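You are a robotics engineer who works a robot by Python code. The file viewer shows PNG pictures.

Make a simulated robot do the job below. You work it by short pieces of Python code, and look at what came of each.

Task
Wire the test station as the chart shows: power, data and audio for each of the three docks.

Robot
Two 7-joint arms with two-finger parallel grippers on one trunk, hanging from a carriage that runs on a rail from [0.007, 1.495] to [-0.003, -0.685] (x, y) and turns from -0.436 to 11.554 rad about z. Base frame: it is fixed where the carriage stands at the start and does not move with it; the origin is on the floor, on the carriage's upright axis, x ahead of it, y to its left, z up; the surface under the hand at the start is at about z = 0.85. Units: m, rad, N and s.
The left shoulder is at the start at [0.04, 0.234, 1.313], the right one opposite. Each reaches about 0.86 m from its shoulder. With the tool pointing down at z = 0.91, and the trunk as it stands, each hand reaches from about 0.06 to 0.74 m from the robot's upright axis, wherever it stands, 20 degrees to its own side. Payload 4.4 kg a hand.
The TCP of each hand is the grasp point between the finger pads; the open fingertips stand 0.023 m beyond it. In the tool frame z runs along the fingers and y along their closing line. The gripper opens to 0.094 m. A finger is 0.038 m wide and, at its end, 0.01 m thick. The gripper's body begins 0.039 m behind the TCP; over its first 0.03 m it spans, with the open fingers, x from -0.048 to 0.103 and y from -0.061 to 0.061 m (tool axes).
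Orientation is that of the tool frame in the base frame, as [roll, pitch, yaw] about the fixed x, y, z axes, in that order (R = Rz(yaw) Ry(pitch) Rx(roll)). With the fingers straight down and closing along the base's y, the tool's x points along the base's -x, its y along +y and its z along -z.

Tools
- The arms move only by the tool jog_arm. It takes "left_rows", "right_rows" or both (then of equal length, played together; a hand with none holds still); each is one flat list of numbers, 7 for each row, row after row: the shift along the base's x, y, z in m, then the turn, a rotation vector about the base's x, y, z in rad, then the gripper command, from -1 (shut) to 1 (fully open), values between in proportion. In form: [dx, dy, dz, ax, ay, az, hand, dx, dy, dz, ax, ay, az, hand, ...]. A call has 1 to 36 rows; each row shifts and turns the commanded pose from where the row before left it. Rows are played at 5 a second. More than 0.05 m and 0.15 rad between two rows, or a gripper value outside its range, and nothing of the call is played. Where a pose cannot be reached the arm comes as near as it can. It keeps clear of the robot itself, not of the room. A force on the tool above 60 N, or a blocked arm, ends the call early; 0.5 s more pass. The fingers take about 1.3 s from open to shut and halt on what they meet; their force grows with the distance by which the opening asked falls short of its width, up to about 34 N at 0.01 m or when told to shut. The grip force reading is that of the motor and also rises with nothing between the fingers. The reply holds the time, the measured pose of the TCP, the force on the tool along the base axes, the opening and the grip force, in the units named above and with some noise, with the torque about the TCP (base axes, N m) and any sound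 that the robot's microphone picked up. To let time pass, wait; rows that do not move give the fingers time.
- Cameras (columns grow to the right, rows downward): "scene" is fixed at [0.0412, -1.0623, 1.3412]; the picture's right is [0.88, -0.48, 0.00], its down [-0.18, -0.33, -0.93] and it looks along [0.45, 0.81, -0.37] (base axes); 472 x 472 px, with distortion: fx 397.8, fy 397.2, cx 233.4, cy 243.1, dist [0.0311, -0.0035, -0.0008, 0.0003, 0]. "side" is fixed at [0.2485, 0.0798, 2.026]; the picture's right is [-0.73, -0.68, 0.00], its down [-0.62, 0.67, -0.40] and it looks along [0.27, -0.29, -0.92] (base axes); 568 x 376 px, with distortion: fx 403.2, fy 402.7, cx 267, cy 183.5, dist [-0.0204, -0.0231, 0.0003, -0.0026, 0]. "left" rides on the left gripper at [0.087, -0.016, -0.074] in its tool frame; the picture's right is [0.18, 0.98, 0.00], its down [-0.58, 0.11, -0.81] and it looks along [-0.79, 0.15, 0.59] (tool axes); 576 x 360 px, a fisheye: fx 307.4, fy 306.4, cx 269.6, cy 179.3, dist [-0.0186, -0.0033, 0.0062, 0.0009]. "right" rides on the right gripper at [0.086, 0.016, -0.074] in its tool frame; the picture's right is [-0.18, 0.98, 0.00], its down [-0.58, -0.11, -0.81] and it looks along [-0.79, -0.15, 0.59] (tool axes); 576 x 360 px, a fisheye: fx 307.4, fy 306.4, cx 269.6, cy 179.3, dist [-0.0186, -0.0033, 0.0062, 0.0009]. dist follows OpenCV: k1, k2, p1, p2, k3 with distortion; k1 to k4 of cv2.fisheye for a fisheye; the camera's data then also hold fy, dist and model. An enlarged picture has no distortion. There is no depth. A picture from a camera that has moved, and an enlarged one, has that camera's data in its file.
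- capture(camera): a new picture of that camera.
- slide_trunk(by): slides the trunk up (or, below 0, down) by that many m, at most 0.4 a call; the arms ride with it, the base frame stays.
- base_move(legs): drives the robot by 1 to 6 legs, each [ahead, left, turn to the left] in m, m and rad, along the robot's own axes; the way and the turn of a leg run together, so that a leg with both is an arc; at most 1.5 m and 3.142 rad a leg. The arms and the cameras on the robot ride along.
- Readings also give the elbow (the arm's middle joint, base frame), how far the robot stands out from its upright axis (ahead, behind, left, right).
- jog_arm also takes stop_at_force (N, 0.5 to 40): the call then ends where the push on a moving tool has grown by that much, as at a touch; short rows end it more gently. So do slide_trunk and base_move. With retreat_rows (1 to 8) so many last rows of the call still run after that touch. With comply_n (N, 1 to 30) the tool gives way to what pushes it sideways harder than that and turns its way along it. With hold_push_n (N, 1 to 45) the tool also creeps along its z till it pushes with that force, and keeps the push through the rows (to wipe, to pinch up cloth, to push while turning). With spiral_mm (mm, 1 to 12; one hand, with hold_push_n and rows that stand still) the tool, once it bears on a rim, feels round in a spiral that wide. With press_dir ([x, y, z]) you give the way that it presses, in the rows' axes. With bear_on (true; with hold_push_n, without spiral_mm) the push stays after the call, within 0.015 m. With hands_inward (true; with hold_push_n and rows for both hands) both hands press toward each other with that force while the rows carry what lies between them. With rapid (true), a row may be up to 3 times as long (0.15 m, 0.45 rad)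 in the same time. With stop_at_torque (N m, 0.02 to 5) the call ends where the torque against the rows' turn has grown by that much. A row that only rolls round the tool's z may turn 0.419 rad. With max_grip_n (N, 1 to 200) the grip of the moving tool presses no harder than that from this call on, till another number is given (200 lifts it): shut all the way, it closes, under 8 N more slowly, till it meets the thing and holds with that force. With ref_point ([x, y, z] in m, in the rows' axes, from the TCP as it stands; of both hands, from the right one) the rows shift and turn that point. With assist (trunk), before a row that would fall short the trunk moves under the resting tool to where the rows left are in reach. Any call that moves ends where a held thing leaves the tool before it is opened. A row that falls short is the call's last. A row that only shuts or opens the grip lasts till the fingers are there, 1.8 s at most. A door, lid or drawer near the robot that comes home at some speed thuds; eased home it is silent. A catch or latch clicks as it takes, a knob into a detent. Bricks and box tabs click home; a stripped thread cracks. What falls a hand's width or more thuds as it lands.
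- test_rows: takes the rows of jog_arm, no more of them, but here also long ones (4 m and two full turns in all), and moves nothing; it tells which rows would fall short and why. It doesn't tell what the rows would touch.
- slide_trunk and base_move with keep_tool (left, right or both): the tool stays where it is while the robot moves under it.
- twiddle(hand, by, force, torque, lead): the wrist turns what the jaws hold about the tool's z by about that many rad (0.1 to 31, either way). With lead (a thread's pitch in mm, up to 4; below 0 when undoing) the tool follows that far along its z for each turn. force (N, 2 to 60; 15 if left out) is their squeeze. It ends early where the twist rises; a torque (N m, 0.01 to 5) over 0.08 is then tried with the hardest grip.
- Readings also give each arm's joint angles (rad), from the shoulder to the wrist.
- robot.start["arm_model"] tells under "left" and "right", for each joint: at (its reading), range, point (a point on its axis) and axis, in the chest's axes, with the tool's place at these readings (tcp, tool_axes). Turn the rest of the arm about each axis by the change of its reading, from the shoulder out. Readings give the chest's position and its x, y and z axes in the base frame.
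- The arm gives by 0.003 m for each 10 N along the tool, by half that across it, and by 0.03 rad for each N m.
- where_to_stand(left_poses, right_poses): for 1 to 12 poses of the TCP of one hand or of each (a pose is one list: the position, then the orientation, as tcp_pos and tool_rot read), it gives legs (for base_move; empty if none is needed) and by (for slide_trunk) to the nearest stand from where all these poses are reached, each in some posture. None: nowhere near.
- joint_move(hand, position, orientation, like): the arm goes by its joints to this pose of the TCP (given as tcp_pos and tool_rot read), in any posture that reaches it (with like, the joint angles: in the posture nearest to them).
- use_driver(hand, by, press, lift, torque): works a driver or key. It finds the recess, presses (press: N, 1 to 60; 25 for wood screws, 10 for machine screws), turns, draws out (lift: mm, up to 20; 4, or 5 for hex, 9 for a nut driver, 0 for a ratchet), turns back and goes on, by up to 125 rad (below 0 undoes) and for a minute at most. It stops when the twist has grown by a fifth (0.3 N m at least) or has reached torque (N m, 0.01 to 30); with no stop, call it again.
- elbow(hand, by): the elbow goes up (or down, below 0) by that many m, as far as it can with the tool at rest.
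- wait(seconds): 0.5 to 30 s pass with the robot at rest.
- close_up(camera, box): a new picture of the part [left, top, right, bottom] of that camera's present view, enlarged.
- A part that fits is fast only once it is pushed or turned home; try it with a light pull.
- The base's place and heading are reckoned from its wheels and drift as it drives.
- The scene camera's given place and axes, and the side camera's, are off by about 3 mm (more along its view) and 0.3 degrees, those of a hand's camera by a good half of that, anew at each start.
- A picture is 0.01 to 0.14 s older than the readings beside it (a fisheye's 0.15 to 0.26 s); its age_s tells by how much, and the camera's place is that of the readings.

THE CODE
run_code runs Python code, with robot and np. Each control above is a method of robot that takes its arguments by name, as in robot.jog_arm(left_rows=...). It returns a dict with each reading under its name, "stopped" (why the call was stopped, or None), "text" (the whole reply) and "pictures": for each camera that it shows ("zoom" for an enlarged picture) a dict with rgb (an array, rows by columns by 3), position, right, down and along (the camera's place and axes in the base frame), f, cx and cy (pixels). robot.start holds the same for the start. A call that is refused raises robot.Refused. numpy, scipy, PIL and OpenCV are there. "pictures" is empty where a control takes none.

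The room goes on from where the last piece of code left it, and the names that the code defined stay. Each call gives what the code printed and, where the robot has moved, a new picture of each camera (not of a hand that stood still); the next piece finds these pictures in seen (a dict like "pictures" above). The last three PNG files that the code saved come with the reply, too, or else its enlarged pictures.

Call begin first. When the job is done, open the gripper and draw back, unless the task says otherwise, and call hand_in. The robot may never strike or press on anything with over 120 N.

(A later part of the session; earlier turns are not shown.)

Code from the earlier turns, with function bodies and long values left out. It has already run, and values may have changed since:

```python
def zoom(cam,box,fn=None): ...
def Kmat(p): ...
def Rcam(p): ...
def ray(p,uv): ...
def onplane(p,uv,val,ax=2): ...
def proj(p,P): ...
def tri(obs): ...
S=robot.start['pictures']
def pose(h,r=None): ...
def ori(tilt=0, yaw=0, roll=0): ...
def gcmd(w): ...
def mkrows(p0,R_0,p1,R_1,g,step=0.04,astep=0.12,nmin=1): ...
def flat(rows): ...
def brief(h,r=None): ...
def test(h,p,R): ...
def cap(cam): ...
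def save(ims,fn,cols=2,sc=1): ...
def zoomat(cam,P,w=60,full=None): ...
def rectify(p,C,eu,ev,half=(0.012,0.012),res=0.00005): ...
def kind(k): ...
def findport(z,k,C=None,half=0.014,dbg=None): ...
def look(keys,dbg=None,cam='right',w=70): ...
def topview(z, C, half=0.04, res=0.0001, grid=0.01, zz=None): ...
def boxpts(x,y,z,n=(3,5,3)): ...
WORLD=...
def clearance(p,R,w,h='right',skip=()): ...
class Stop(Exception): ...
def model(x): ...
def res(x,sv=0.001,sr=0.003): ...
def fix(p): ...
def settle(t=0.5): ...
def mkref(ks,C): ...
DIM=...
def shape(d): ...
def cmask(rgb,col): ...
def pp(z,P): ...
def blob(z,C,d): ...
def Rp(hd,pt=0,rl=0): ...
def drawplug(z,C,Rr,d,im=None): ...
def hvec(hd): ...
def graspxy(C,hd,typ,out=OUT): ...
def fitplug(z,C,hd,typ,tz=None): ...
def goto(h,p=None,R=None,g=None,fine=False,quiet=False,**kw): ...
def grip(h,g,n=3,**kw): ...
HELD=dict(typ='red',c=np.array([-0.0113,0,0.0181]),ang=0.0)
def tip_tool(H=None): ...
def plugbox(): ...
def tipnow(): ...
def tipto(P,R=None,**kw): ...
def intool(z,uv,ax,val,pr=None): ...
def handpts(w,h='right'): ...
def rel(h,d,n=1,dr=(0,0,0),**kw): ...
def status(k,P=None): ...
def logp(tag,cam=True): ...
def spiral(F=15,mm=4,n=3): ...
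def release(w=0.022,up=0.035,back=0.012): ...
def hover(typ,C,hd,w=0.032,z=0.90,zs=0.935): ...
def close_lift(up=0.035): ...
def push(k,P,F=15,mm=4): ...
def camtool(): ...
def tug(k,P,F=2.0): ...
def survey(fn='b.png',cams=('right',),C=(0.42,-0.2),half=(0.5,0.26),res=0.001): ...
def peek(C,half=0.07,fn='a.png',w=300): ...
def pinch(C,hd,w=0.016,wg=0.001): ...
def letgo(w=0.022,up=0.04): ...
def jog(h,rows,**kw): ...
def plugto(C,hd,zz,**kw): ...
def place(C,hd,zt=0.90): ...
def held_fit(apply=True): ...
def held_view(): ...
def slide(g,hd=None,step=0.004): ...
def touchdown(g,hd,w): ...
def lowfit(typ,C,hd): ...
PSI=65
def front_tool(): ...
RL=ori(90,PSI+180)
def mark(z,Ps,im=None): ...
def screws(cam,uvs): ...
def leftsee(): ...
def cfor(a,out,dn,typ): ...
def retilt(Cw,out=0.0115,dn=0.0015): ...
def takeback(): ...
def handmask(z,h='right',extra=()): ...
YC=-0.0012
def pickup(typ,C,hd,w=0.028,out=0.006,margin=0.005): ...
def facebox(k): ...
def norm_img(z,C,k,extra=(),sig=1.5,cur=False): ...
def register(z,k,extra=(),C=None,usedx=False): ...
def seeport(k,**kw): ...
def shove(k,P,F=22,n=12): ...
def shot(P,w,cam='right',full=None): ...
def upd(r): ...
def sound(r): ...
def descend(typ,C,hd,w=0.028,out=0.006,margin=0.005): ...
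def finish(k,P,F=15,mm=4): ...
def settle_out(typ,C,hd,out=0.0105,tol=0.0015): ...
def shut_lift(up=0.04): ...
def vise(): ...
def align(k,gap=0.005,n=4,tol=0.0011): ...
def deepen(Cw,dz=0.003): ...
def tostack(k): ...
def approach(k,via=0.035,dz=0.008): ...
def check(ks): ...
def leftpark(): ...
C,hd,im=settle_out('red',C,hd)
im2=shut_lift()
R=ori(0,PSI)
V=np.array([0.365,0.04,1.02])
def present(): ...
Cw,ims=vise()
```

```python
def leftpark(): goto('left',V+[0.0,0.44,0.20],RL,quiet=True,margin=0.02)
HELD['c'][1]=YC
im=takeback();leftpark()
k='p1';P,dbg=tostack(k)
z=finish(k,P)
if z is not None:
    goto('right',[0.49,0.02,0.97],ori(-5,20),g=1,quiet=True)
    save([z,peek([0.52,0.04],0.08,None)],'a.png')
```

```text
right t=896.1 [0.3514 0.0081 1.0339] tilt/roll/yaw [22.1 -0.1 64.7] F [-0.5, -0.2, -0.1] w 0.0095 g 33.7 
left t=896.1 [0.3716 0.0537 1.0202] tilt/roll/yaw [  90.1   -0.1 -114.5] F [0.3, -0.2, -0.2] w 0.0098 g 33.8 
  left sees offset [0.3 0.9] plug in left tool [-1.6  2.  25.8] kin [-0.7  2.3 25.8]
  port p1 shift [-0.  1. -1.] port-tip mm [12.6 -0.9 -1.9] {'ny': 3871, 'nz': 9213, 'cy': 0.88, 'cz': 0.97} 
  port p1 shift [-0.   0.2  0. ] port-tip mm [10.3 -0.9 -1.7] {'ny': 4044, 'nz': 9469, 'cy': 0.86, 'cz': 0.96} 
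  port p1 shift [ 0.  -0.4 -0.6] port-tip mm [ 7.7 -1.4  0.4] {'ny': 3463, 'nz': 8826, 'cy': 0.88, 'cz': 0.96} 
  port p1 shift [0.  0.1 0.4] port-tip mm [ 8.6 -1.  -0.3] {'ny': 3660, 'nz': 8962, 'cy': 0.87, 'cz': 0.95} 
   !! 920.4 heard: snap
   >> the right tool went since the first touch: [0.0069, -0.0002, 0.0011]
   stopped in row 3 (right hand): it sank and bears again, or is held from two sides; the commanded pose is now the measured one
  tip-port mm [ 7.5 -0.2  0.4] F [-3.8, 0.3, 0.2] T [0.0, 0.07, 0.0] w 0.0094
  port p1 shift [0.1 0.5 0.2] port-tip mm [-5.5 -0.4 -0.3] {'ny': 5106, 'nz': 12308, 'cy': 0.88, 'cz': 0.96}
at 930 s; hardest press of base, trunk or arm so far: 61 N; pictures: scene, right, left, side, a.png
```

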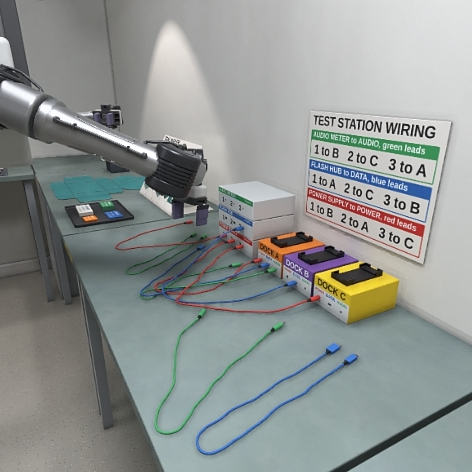

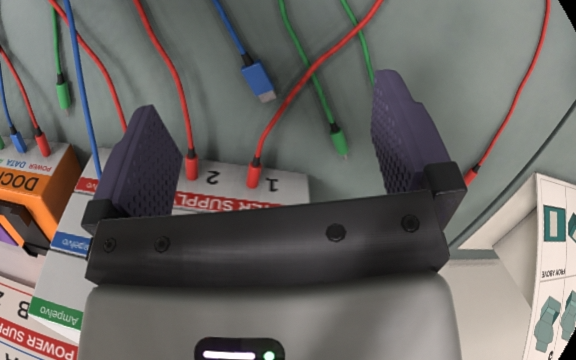

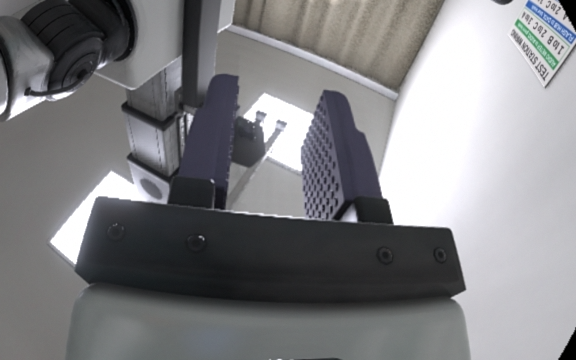

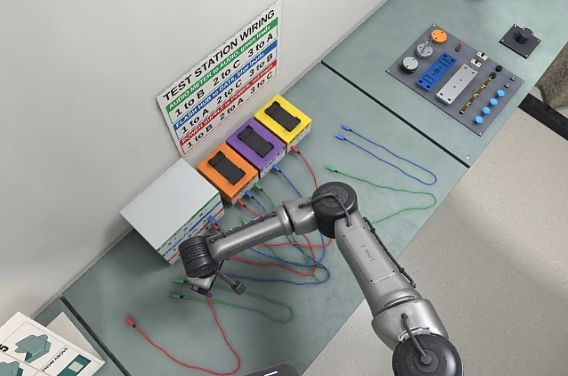

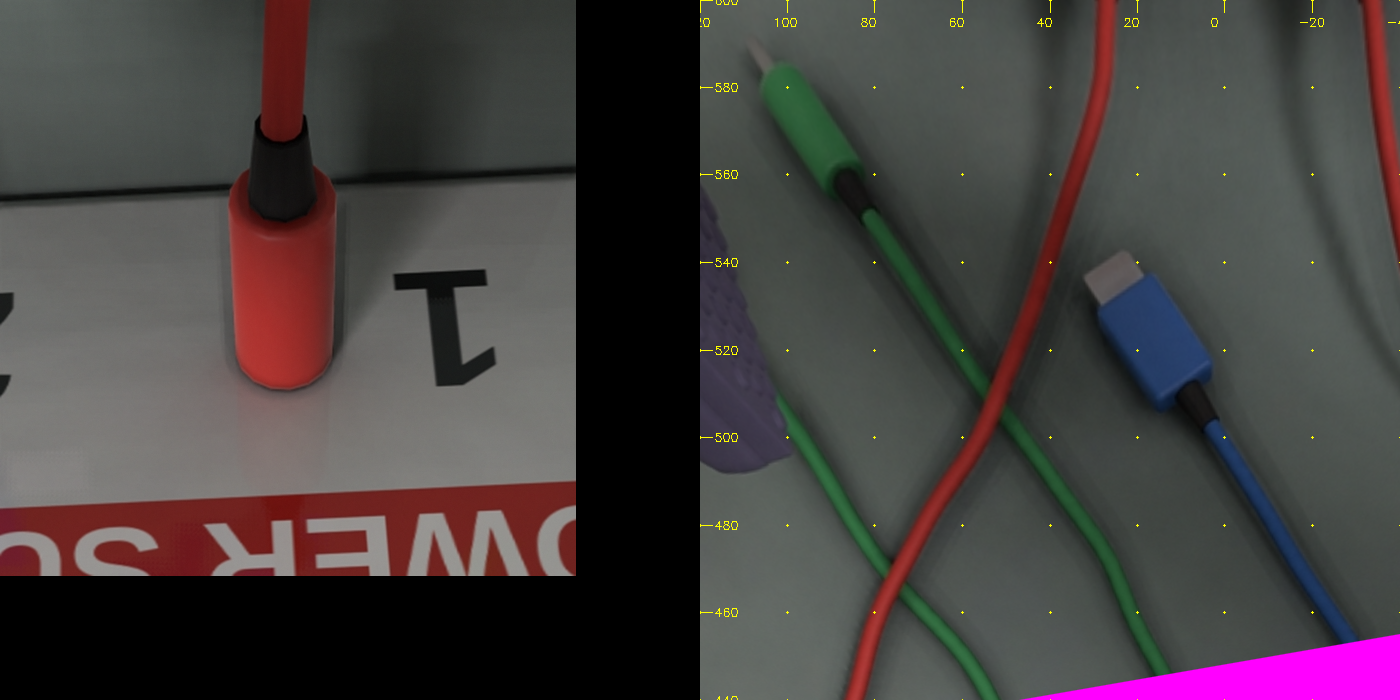

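```python
C,hd,im=hover('A',[0.521,0.016],34,w=0.034)
C,hd,im=descend('A',C,hd,w=0.028,out=0.0105)
C,hd,im=settle_out('A',C,hd)
im2=shut_lift()
goto('right',[0.45,0.0,0.99],ori(0,45),step=0.025,quiet=True)
present()
Cw,ims=vise()
im0=deepen(Cw,0.002)
save([im,im2,ims[0],im0],'a.png')
```

```text
plug [0.5203 0.0155 0.8545] 34.1 rms 0.2
  low: tool [-17.1  -0.1  25.7] out 10.3 hd 30.9 rms 1.19
right t=937.5 [0.5056 0.0051 0.8727] tilt/roll/yaw [-0.1 -0.2 34.4] F [-0.9, -0.2, 2.9] w 0.0281 g 0.0 
  down: tool [-16.6   0.1  19. ] out 9.8 hd 31.0 rms 1.23
right t=941.2 [0.5041 0.0046 0.9114] tilt/roll/yaw [-0.1 -0.  34.5] F [0.6, -1.9, -0.3] w 0.0146 g 34.1 
  held dz -0.3 mm
  left sees offset [-2.  1.] plug in left tool [-3.1  3.2 58.6] kin [-2.1  1.2 58.6]
  left sees offset [-2.4  1.5] plug in left tool [-5.6 -2.2 26.1] kin [-4.1 -4.5 26.1]
  left engaged mm 9.1 of out 9.8 stopped in row 16 (left hand): the force on the tool changed by as much as was asked (hand on the other arm); the commanded pose now lies on the row's line, as far along as the tool got
left t=960.5 [0.3726 0.0544 1.0215] tilt/roll/yaw [  90.    -0.1 -114.8] F [-2.0, 1.3, -0.5] w 0.015 g 33.6 
right t=960.5 [0.3533 0.0149 1.0421] tilt/roll/yaw [-0.1  0.1 64.8] F [1.7, -1.8, -0.4] w 0.0146 g 34.3 
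right t=970.1 [0.3499 0.008  1.0371] tilt/roll/yaw [22.1  0.  64.8] F [0.3, 0.2, 0.9] w 0.0269 g 0.1 
left t=970.1 [0.3728 0.0543 1.0232] tilt/roll/yaw [  90.     0.  -114.6] F [-0.5, -0.7, -0.2] w 0.015 g 33.7 
  c [-18.9239  -1.2496  23.6279] wanted [-17.9421   0.      20.4155]
  c [-17.7111   0.8242  21.6475]
at 972 s; hardest press of base, trunk or arm so far: 61 N; pictures: scene, right, left, side, a.png
```

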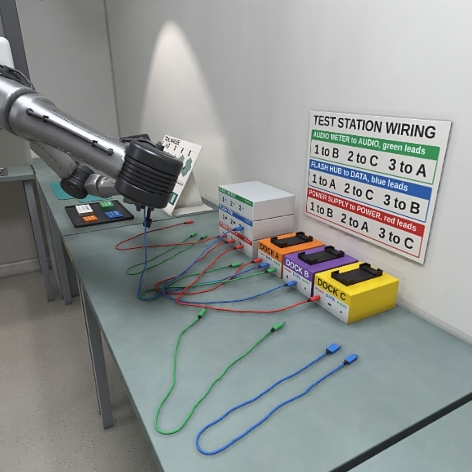

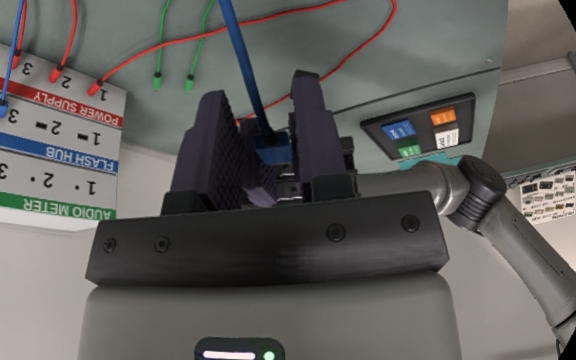

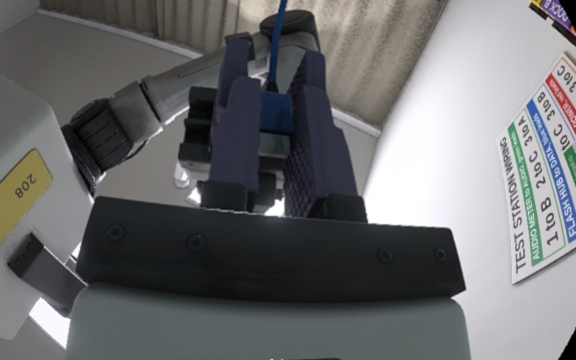

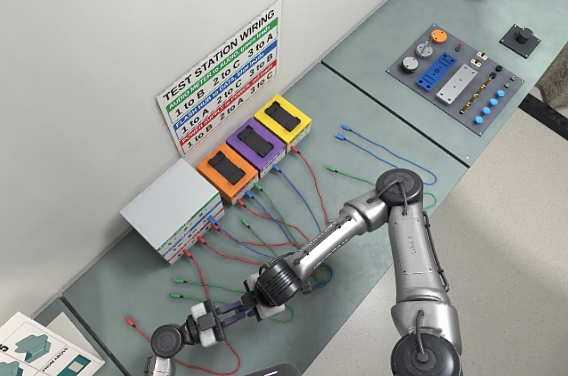

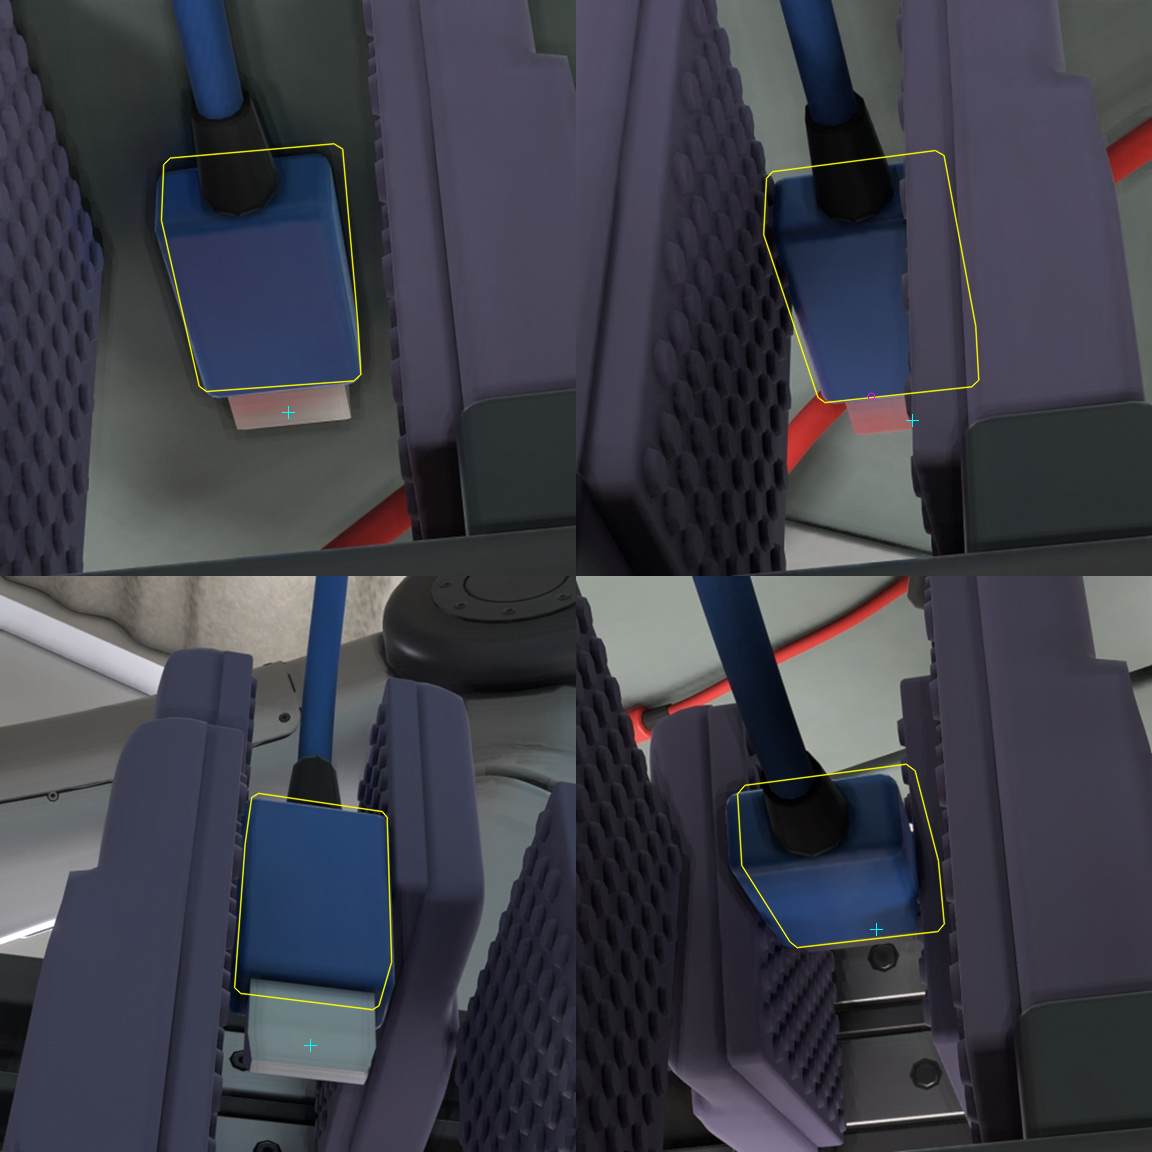

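```python
HELD['c'][1]=YC
im=takeback();im2=held_fit();leftpark()
k='d1';P,dbg=tostack(k)
z=finish(k,P,F=18)
if z is not None:
    goto('right',[0.52,0.10,1.03],ori(0,0),quiet=True)
    C,hd,im=hover('red',[0.587,0.256],0,w=0.04)
    save([im2,z,im],'a.png',3)
```

```text
right t=974.5 [0.3509 0.0067 1.0351] tilt/roll/yaw [22.1  0.  64.8] F [-1.6, 0.7, -0.4] w 0.015 g 34.0 
left t=974.5 [0.373  0.0542 1.0232] tilt/roll/yaw [  90.    -0.  -114.7] F [1.0, -0.9, 0.5] w 0.015 g 33.9 
  left sees offset [-2.7  3.1] plug in left tool [-1.4  4.  27.8] kin [ 1.7  1.3 27.8]
  held dz 0.5 mm
  port d1 shift [0.1 0.7 1.1] port-tip mm [10.5 -0.8 -1.5] {'ny': 13162, 'nz': 21606, 'cy': 0.98, 'cz': 0.97} 
  port d1 shift [0.2 0.5 0.7] port-tip mm [ 9.  -1.1 -1.1] {'ny': 13242, 'nz': 22196, 'cy': 0.98, 'cz': 0.98} 
   !! 994.1 heard: snap
   >> the right tool went since the first touch: [0.0073, -0.0002, 0.0008]
   stopped in row 3 (right hand): it sank and bears again, or is held from two sides; the commanded pose is now the measured one
  tip-port mm [4.9 1.1 2.3] F [-5.5, -0.2, 0.0] T [0.01, 0.06, 0.02] w 0.015
  port d1 shift [-0.3 -0.5  0.4] port-tip mm [-3.3 -0.5 -1.3] {'ny': 15636, 'nz': 28061, 'cy': 0.94, 'cz': 0.97} 
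plug [0.5879 0.2619 0.8558] 0.4 rms 0.11
at 1007 s; hardest press of base, trunk or arm so far: 61 N; pictures: scene, right, left, side, a.png
```

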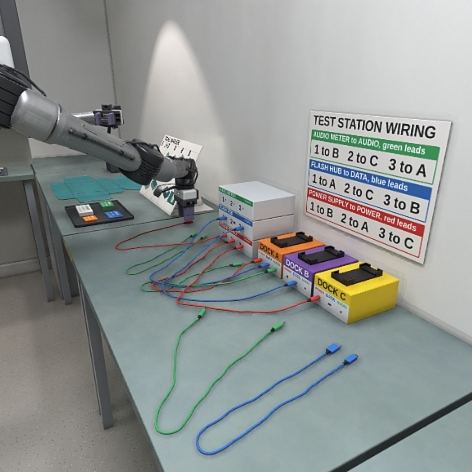

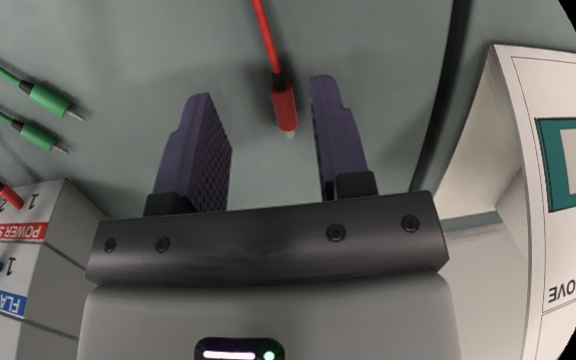

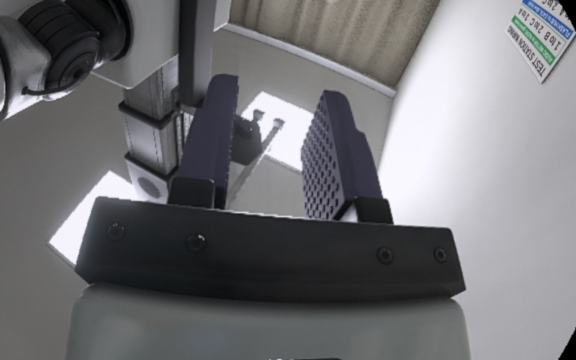

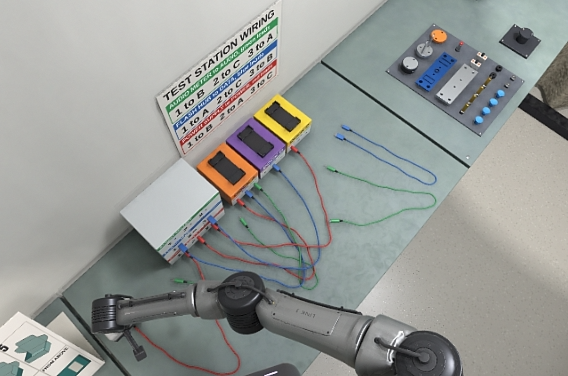

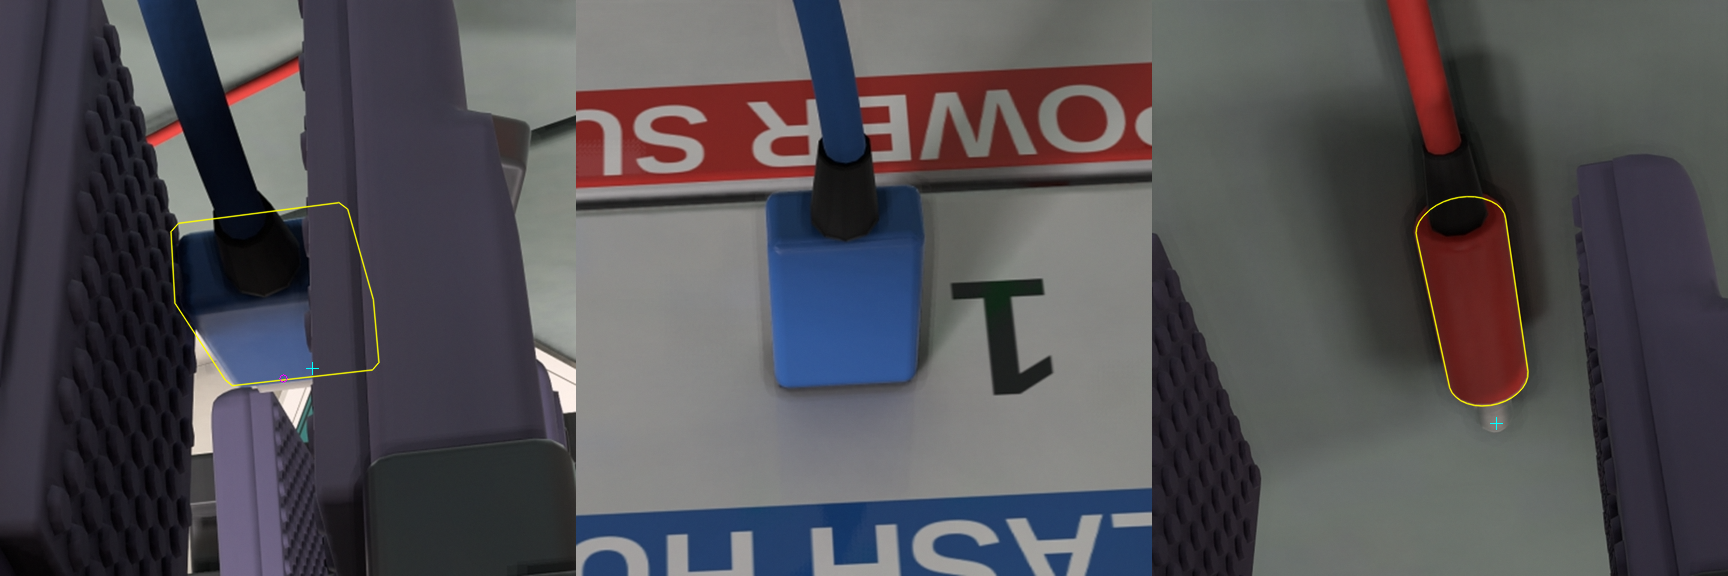

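```python
ims=pickup('red',C,hd,w=0.026,out=0.008)
tipto([0.50,0.20,1.0],ori(0,0),step=0.025,quiet=True)
tipto([0.36,0.0,1.05],ori(0,-20),step=0.025,quiet=True)
tipto([0.36,-0.25,1.0],ori(0,-30),step=0.025,quiet=True)
tipto([0.45,-0.33,0.95],ori(0,-15),step=0.025,quiet=True)
k='Bp'
tipto([0.55,-0.32,0.925],ori(0,0),step=0.025,quiet=True)
P,dbg=approach(k,via=0.025,dz=0.02)
save(ims,'a.png');save([dbg],'b.png')
```

```text
low: tool [-11.9  -0.3  24.4] out 5.4 hd -0.1 rms 0.06
  low: tool [-12.6  -1.5  23.5] out 6.1 hd -0.2 rms 0.07
right t=1012.7 [0.5731 0.2639 0.8728] tilt/roll/yaw [-0.3 -0.3  0.1] F [-0.6, 0.3, -0.2] w 0.0258 g 0.0 
  down: tool [-12.3  -1.4  17.7] out 5.8 hd -0.0 rms 0.06
right t=1016.3 [0.5688 0.2631 0.907 ] tilt/roll/yaw [-0.3 -0.3 -0.1] F [-0.4, -0.4, -0.3] w 0.0094 g 34.3 
  held dz 0.3 mm
  port Bp shift [0.  2.7 0.5] port-tip mm [ 7.7  0.3 -2.2] {'ny': 4583, 'nz': 5242, 'cy': 0.93, 'cz': 0.94} 
  port Bp shift [0.  1.3 0.2] port-tip mm [ 4.9 -0.3 -0.1] {'ny': 4560, 'nz': 5158, 'cy': 0.91, 'cz': 0.93}
at 1034 s; hardest press of base, trunk or arm so far: 61 N; pictures: scene, right, left, side, a.png, b.png
```

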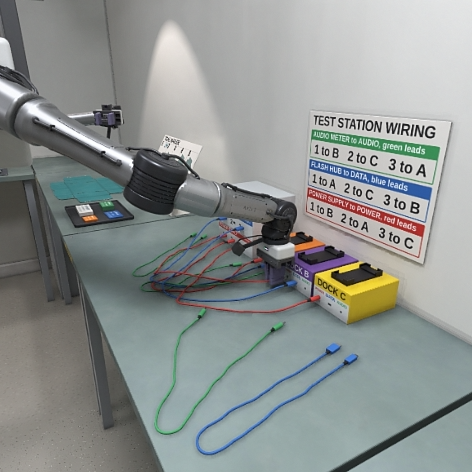

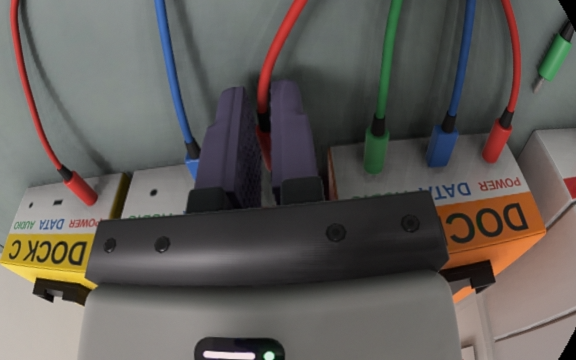

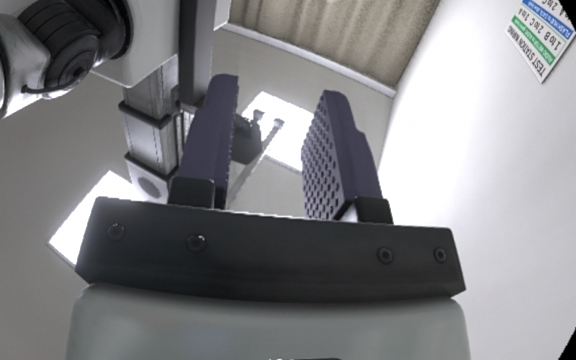

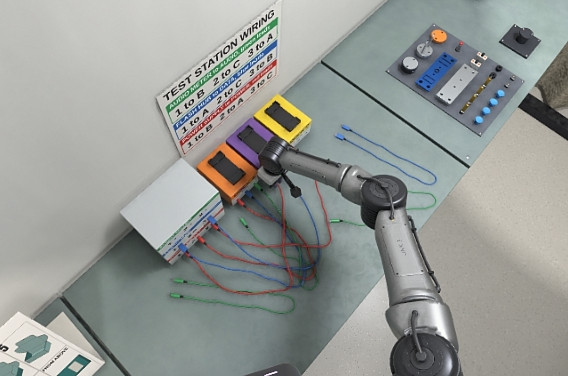

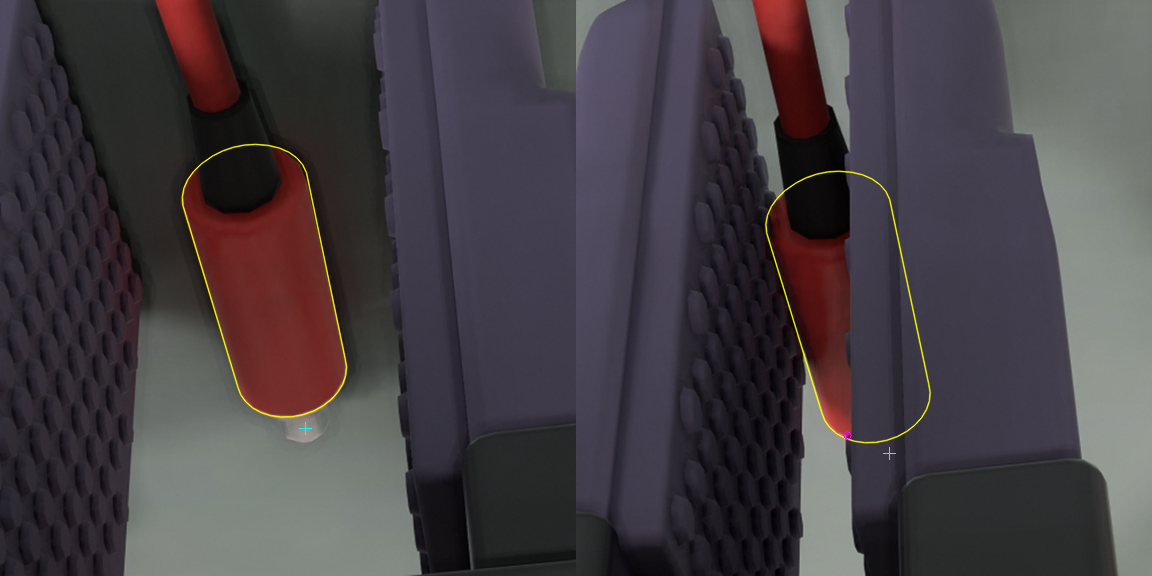

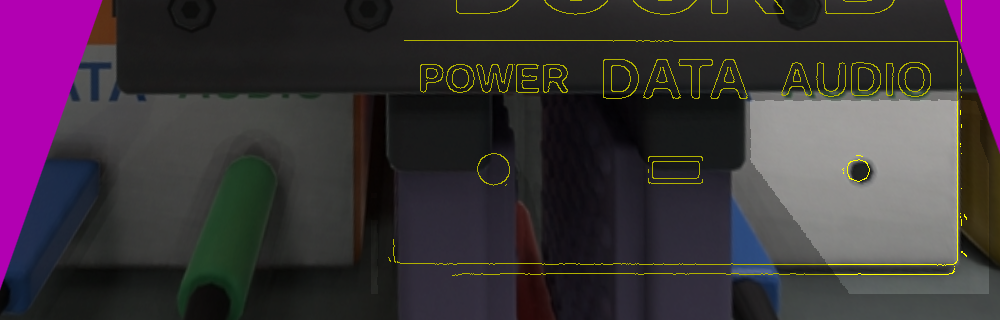

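```python
z=finish(k,P)
if z is not None:
    goto('right',[0.42,-0.13,1.14],ori(-25,0),g=1,quiet=True)
    r=upd(robot.base_move(legs=[[0,-0.15,0]]));r=settle(1.0);print(r['stopped'],r['robot x, y, heading']);brief('right');brief('left')
    V=np.array([0.39,-0.06,1.03])
    save([z],'a.png');survey('c.png',cams=('scene','side'),half=(0.5,0.27),C=(0.39,-0.2))
```

```text
!! 1037.4 heard: snap
   >> the right tool went since the first touch: [0.0058, 0.0002, 0.0004]
   stopped in row 3 (right hand): it sank and bears again, or is held from two sides; the commanded pose is now the measured one
  tip-port mm [ 7.5 -0.8  2. ] F [-8.9, 2.1, 1.4] T [-0.06, -0.22, 0.02] w 0.0094
  port Bp shift [ 0.1  1.3 -0.6] port-tip mm [-5.1 -0.2 -2.1] {'ny': 9487, 'nz': 7972, 'cy': 0.93, 'cz': 0.97} 
None [-0.0022, 0.006, -0.003]
right t=1051.2 [ 0.4186 -0.275   1.1399] tilt/roll/yaw [-24.6  -0.1   0. ] F [0.4, -0.1, 0.4] w 0.0936 g 0.2 
left t=1051.2 [0.369  0.3356 1.2209] tilt/roll/yaw [  90.     0.  -114.8] F [0.3, 0.5, -0.1] w 0.0318 g 0.0
at 1051 s; hardest press of base, trunk or arm so far: 61 N; pictures: scene, right, left, side, a.png, c.png
```

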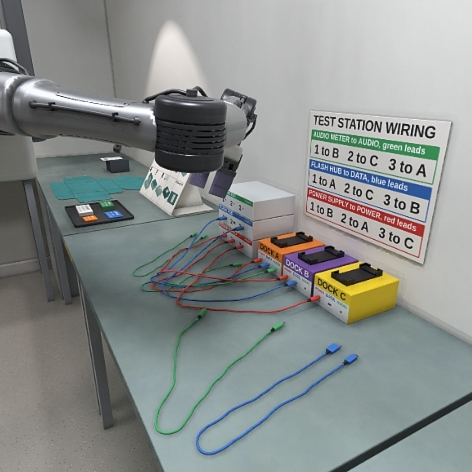

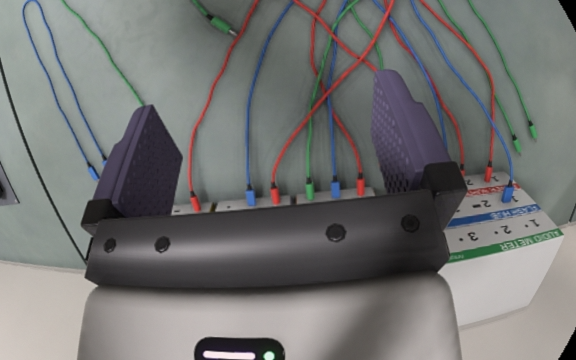

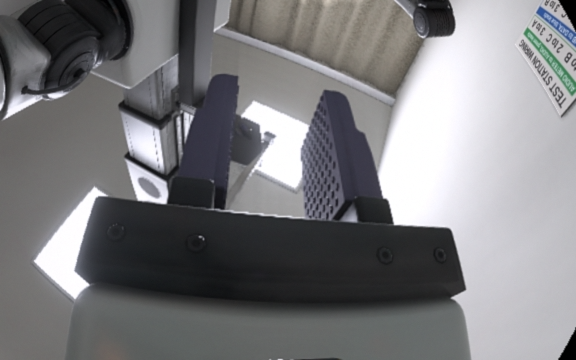

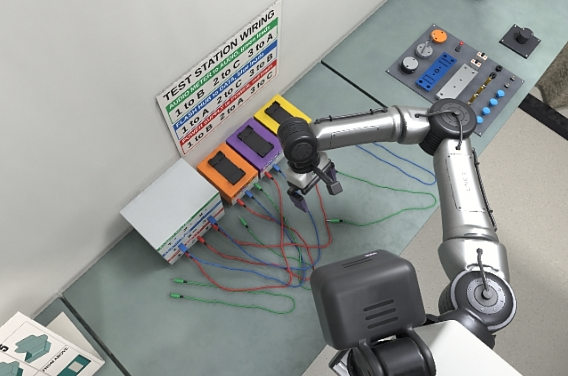

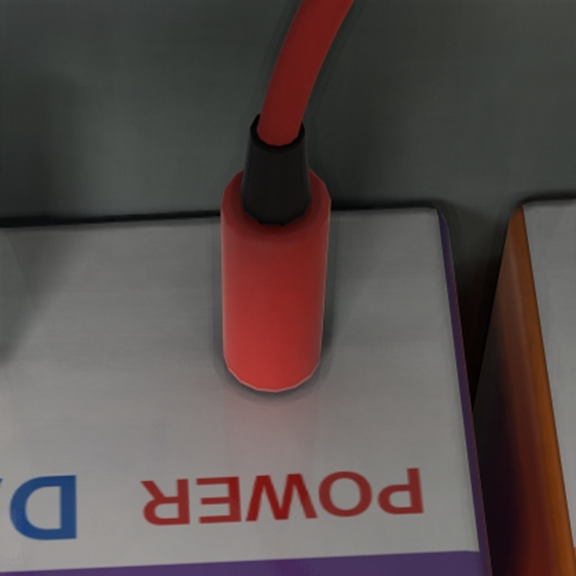

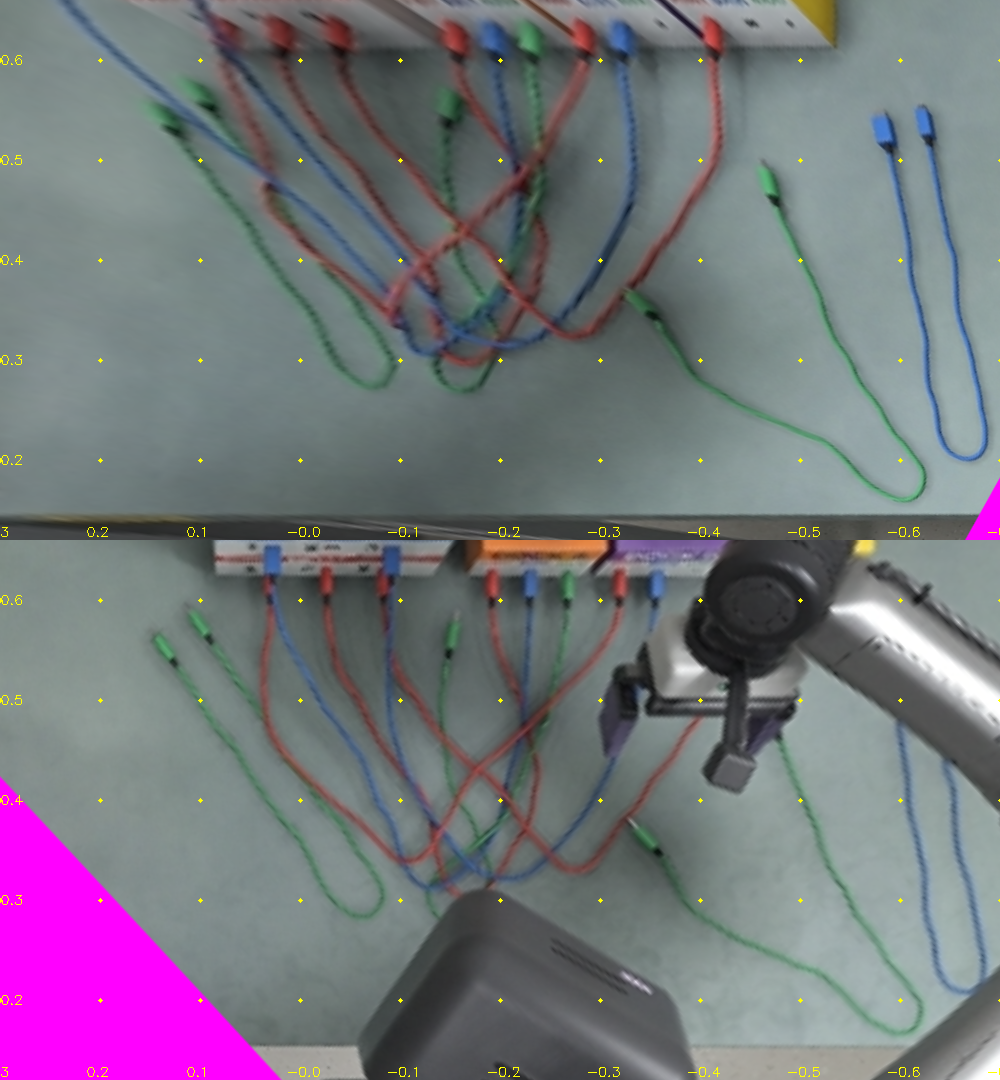

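```python
goto('right',[0.46,-0.47,0.98],ori(0,15),quiet=True)
C,hd,im=hover('green',[0.478,-0.473],18,w=0.04)
ims=pickup('green',C,hd,w=0.026,out=0.008)
k='Ca'
tipto([0.55,-0.51,0.925],ori(0,0),step=0.025,quiet=True)
P,dbg=approach(k,via=0.025,dz=0.02)
save([dbg],'b.png')
z=finish(k,P)
if z is not None:
    C,hd,im=hover('C',[0.537,-0.633],8,w=0.04)
    save([ims[1],z,im],'a.png',3)
```

```text
plug [ 0.4771 -0.4748  0.8557] 15.2 rms 0.17
  low: tool [-13.8   0.7  22.6] out 7.3 hd 15.0 rms 0.09
right t=1059.8 [ 0.4603 -0.4815  0.8738] tilt/roll/yaw [ 0.2 -0.  15.1] F [2.2, -0.5, 3.1] w 0.0265 g 0.0 
  down: tool [-14.    0.6  17.9] out 7.5 hd 14.9 rms 0.08
right t=1063.5 [ 0.4592 -0.48    0.9081] tilt/roll/yaw [ 0.2 -0.1 15.1] F [0.1, 0.2, 0.0] w 0.0097 g 33.8 
  held dz 0.1 mm
  port Ca shift [-0.   0.2 -0.7] port-tip mm [ 8.6 -2.5 -0.2] {'ny': 1094, 'nz': 7945, 'cy': 0.97, 'cz': 0.91} 
  port Ca shift [-0.  -0.8 -2.8] port-tip mm [ 5.7 -0.2 -1.4] {'ny': 1202, 'nz': 8605, 'cy': 0.95, 'cz': 0.91} 
   >> the right tool went since the first touch: [0.0107, 0.0001, 0.0017]
   stopped in row 3 (right hand): it sank and bears again, or is held from two sides; the commanded pose is now the measured one
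  tip-port mm [ 8.  -0.9  2.4] F [-0.4, -0.3, -1.2] T [0.0, 0.11, -0.03] w 0.0097
  port Ca shift [ 0.  -0.6  0. ] port-tip mm [-8.2 -0.4 -0.9] {'ny': 6151, 'nz': 12327, 'cy': 0.97, 'cz': 0.93} 
  tug: F [ 4.21 -2.15 -4.67] moved -0.0 mm
plug [ 0.5373 -0.6308  0.854 ] 10.1 rms 0.2
at 1089 s; hardest press of base, trunk or arm so far: 61 N; pictures: scene, right, left, side, b.png, a.png
```

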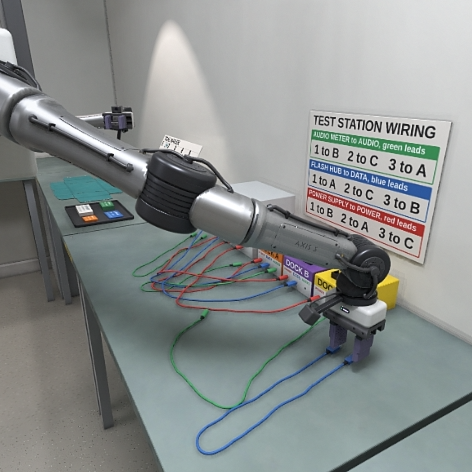

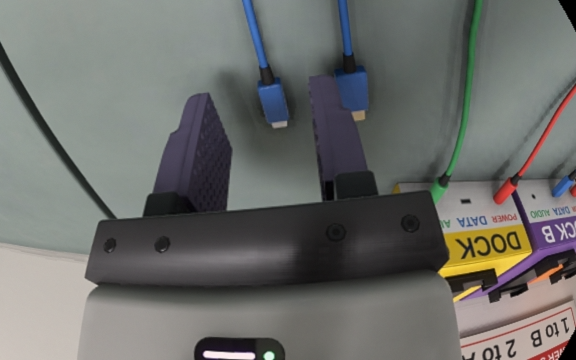

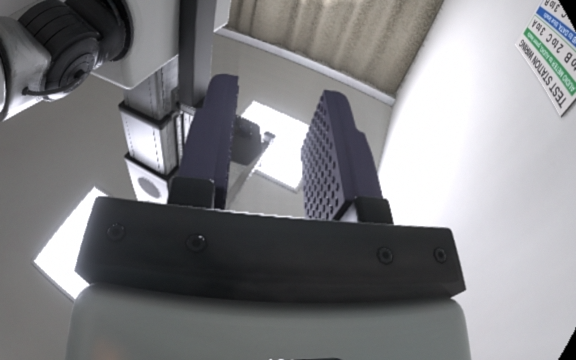

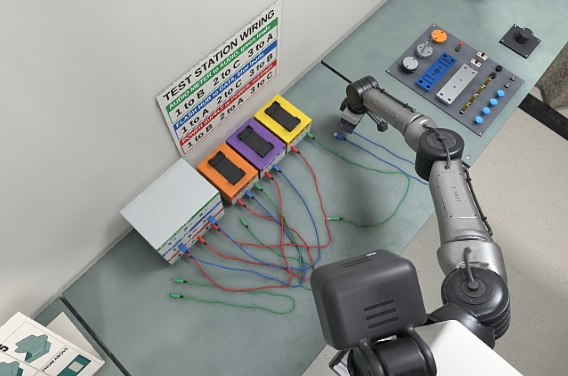

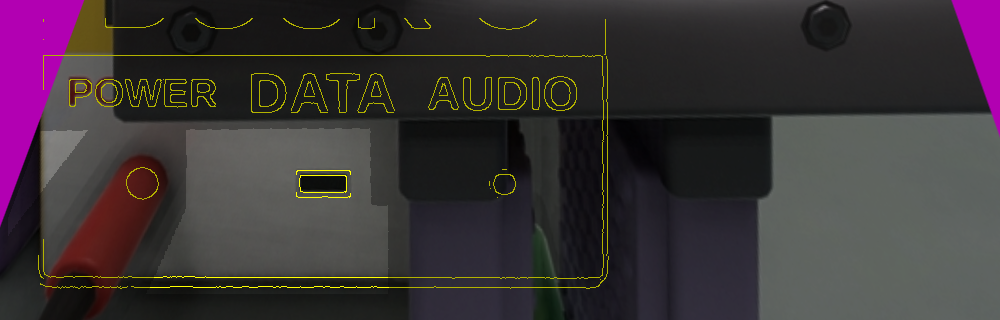

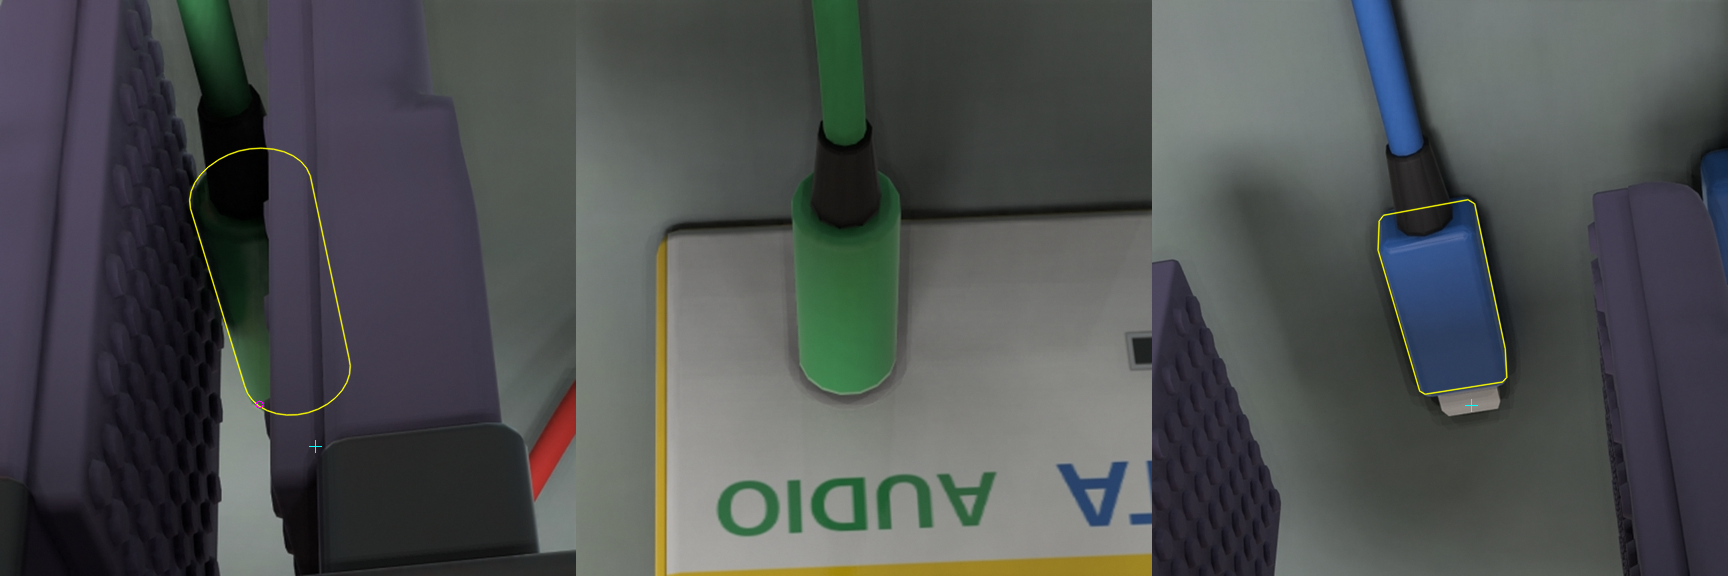

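```python
ims=pickup('C',C,hd,w=0.026,out=0.009)
k='Cd'
tipto([0.53,-0.60,0.95],ori(0,10),step=0.025,quiet=True)
tipto([0.55,-0.48,0.935],ori(0,0),step=0.025,quiet=True)
P,dbg=approach(k,via=0.025,dz=0.02)
save([dbg],'b.png')
z=finish(k,P)
if z is not None:
    goto('right',[0.36,-0.56,1.04],ori(-25,0),g=1,quiet=True)
    save([ims[1],z],'a.png',3);peek([0.38,-0.56],0.19,'c.png',w=358)
```

```text
low: tool [-13.6   2.   25.2] out 6.8 hd 11.8 rms 0.65
  low: tool [-14.9  -0.9  25.4] out 8.1 hd 10.1 rms 0.26
right t=1093.9 [ 0.5207 -0.6338  0.8737] tilt/roll/yaw [ 0.1  0.1 11.5] F [-0.1, 0.9, -0.1] w 0.0258 g 0.1 
  down: tool [-13.5   0.7  19.5] out 6.8 hd 4.0 rms 1.21
right t=1097.3 [ 0.5183 -0.6342  0.9104] tilt/roll/yaw [ 0.3 -0.1 11.4] F [-0.3, 0.2, -0.2] w 0.0111 g 33.8 
  held dz -0.6 mm
  port Cd shift [0.  0.  0.7] port-tip mm [ 7.  -1.9 -0.2] {'ny': 2321, 'nz': 1165, 'cy': 0.32, 'cz': 0.66}  BAD-y
  port Cd shift [ 0.  -0.3  0. ] port-tip mm [ 5.5 -1.  -1.7] {'ny': 3116, 'nz': 2010, 'cy': 0.7, 'cz': 0.92} 
   !! 1110.0 heard: snap
   >> the right tool went since the first touch: [0.0061, 0.0001, 0.001]
   stopped in row 3 (right hand): it sank and bears again, or is held from two sides; the commanded pose is now the measured one
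  tip-port mm [4.7 0.1 0.6] F [-5.0, 0.6, -0.7] T [-0.04, -0.11, 0.03] w 0.0111
  port Cd shift [ 0.   0.7 -0.2] port-tip mm [-3.6 -0.2 -1.3] {'ny': 6148, 'nz': 4522, 'cy': 0.72, 'cz': 0.9}
at 1120 s; hardest press of base, trunk or arm so far: 61 N; pictures: scene, right, left, side, b.png, a.png, c.png
```

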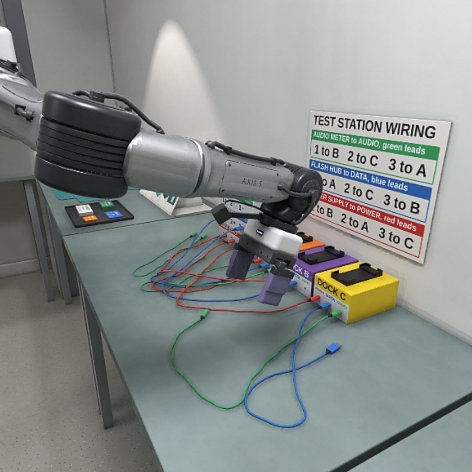

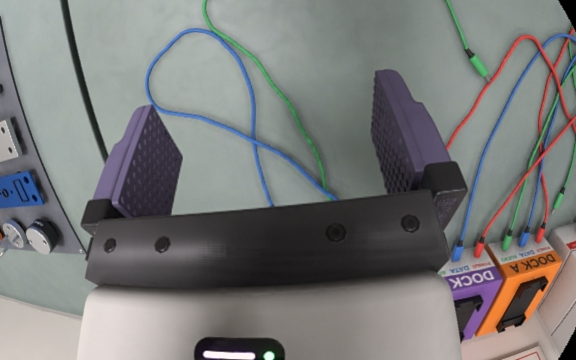

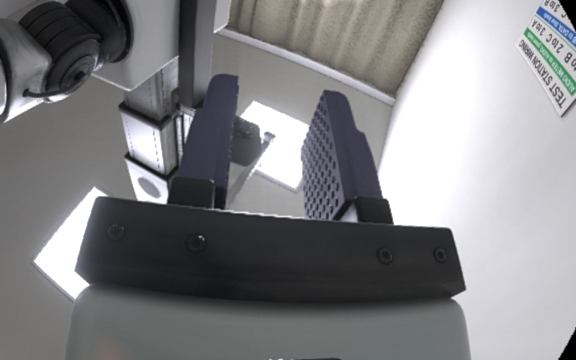

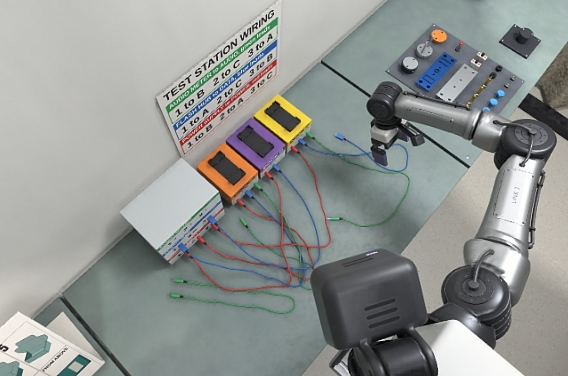

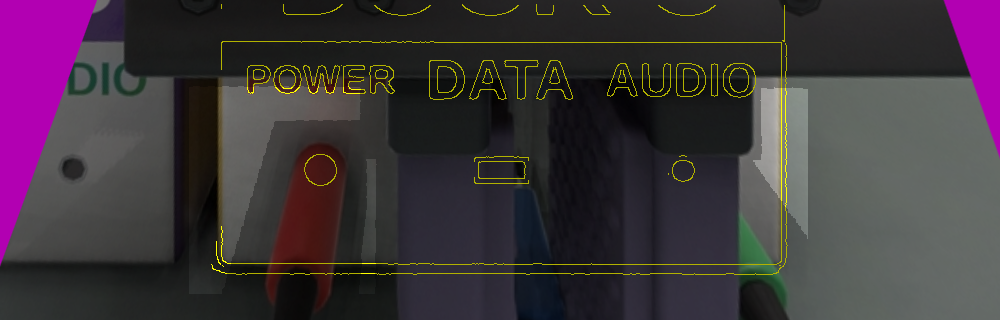

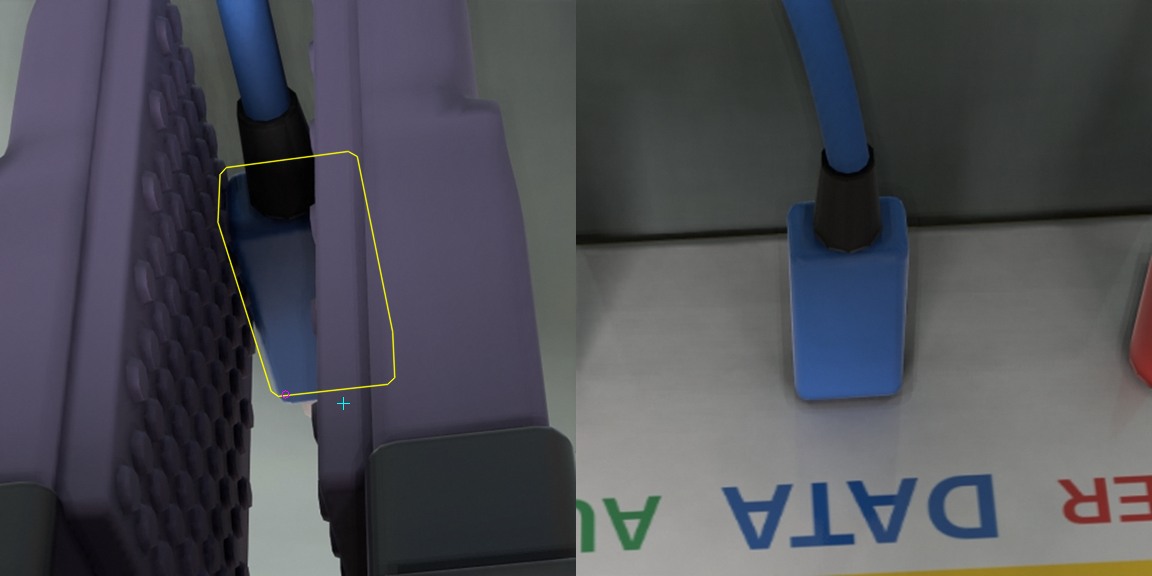

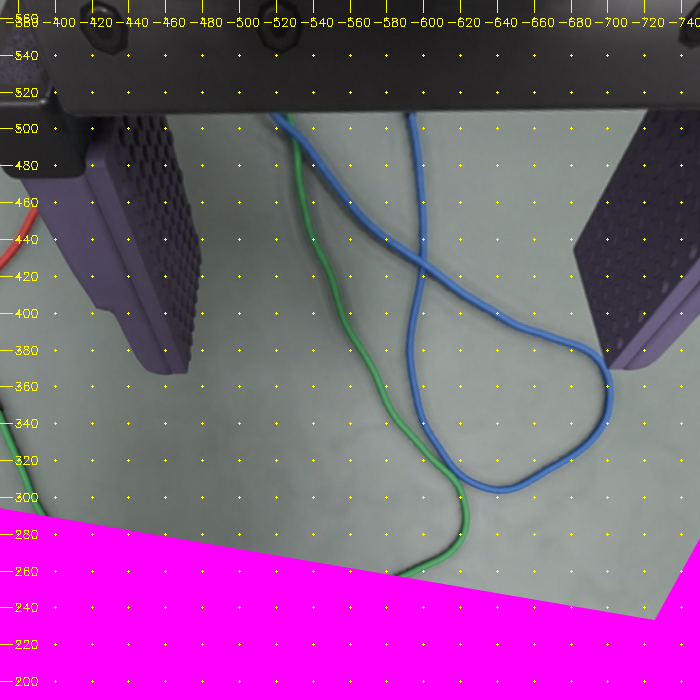

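```python
goto('right',[0.375,-0.594,0.92],ori(0,0),g=gcmd(0.07),quiet=True)
im0=peek([0.40,-0.595],0.045,None);save([im0],'a.png')
```

```text
at 1121 s; hardest press of base, trunk or arm so far: 61 N; pictures: scene, right, left, side, a.png
```

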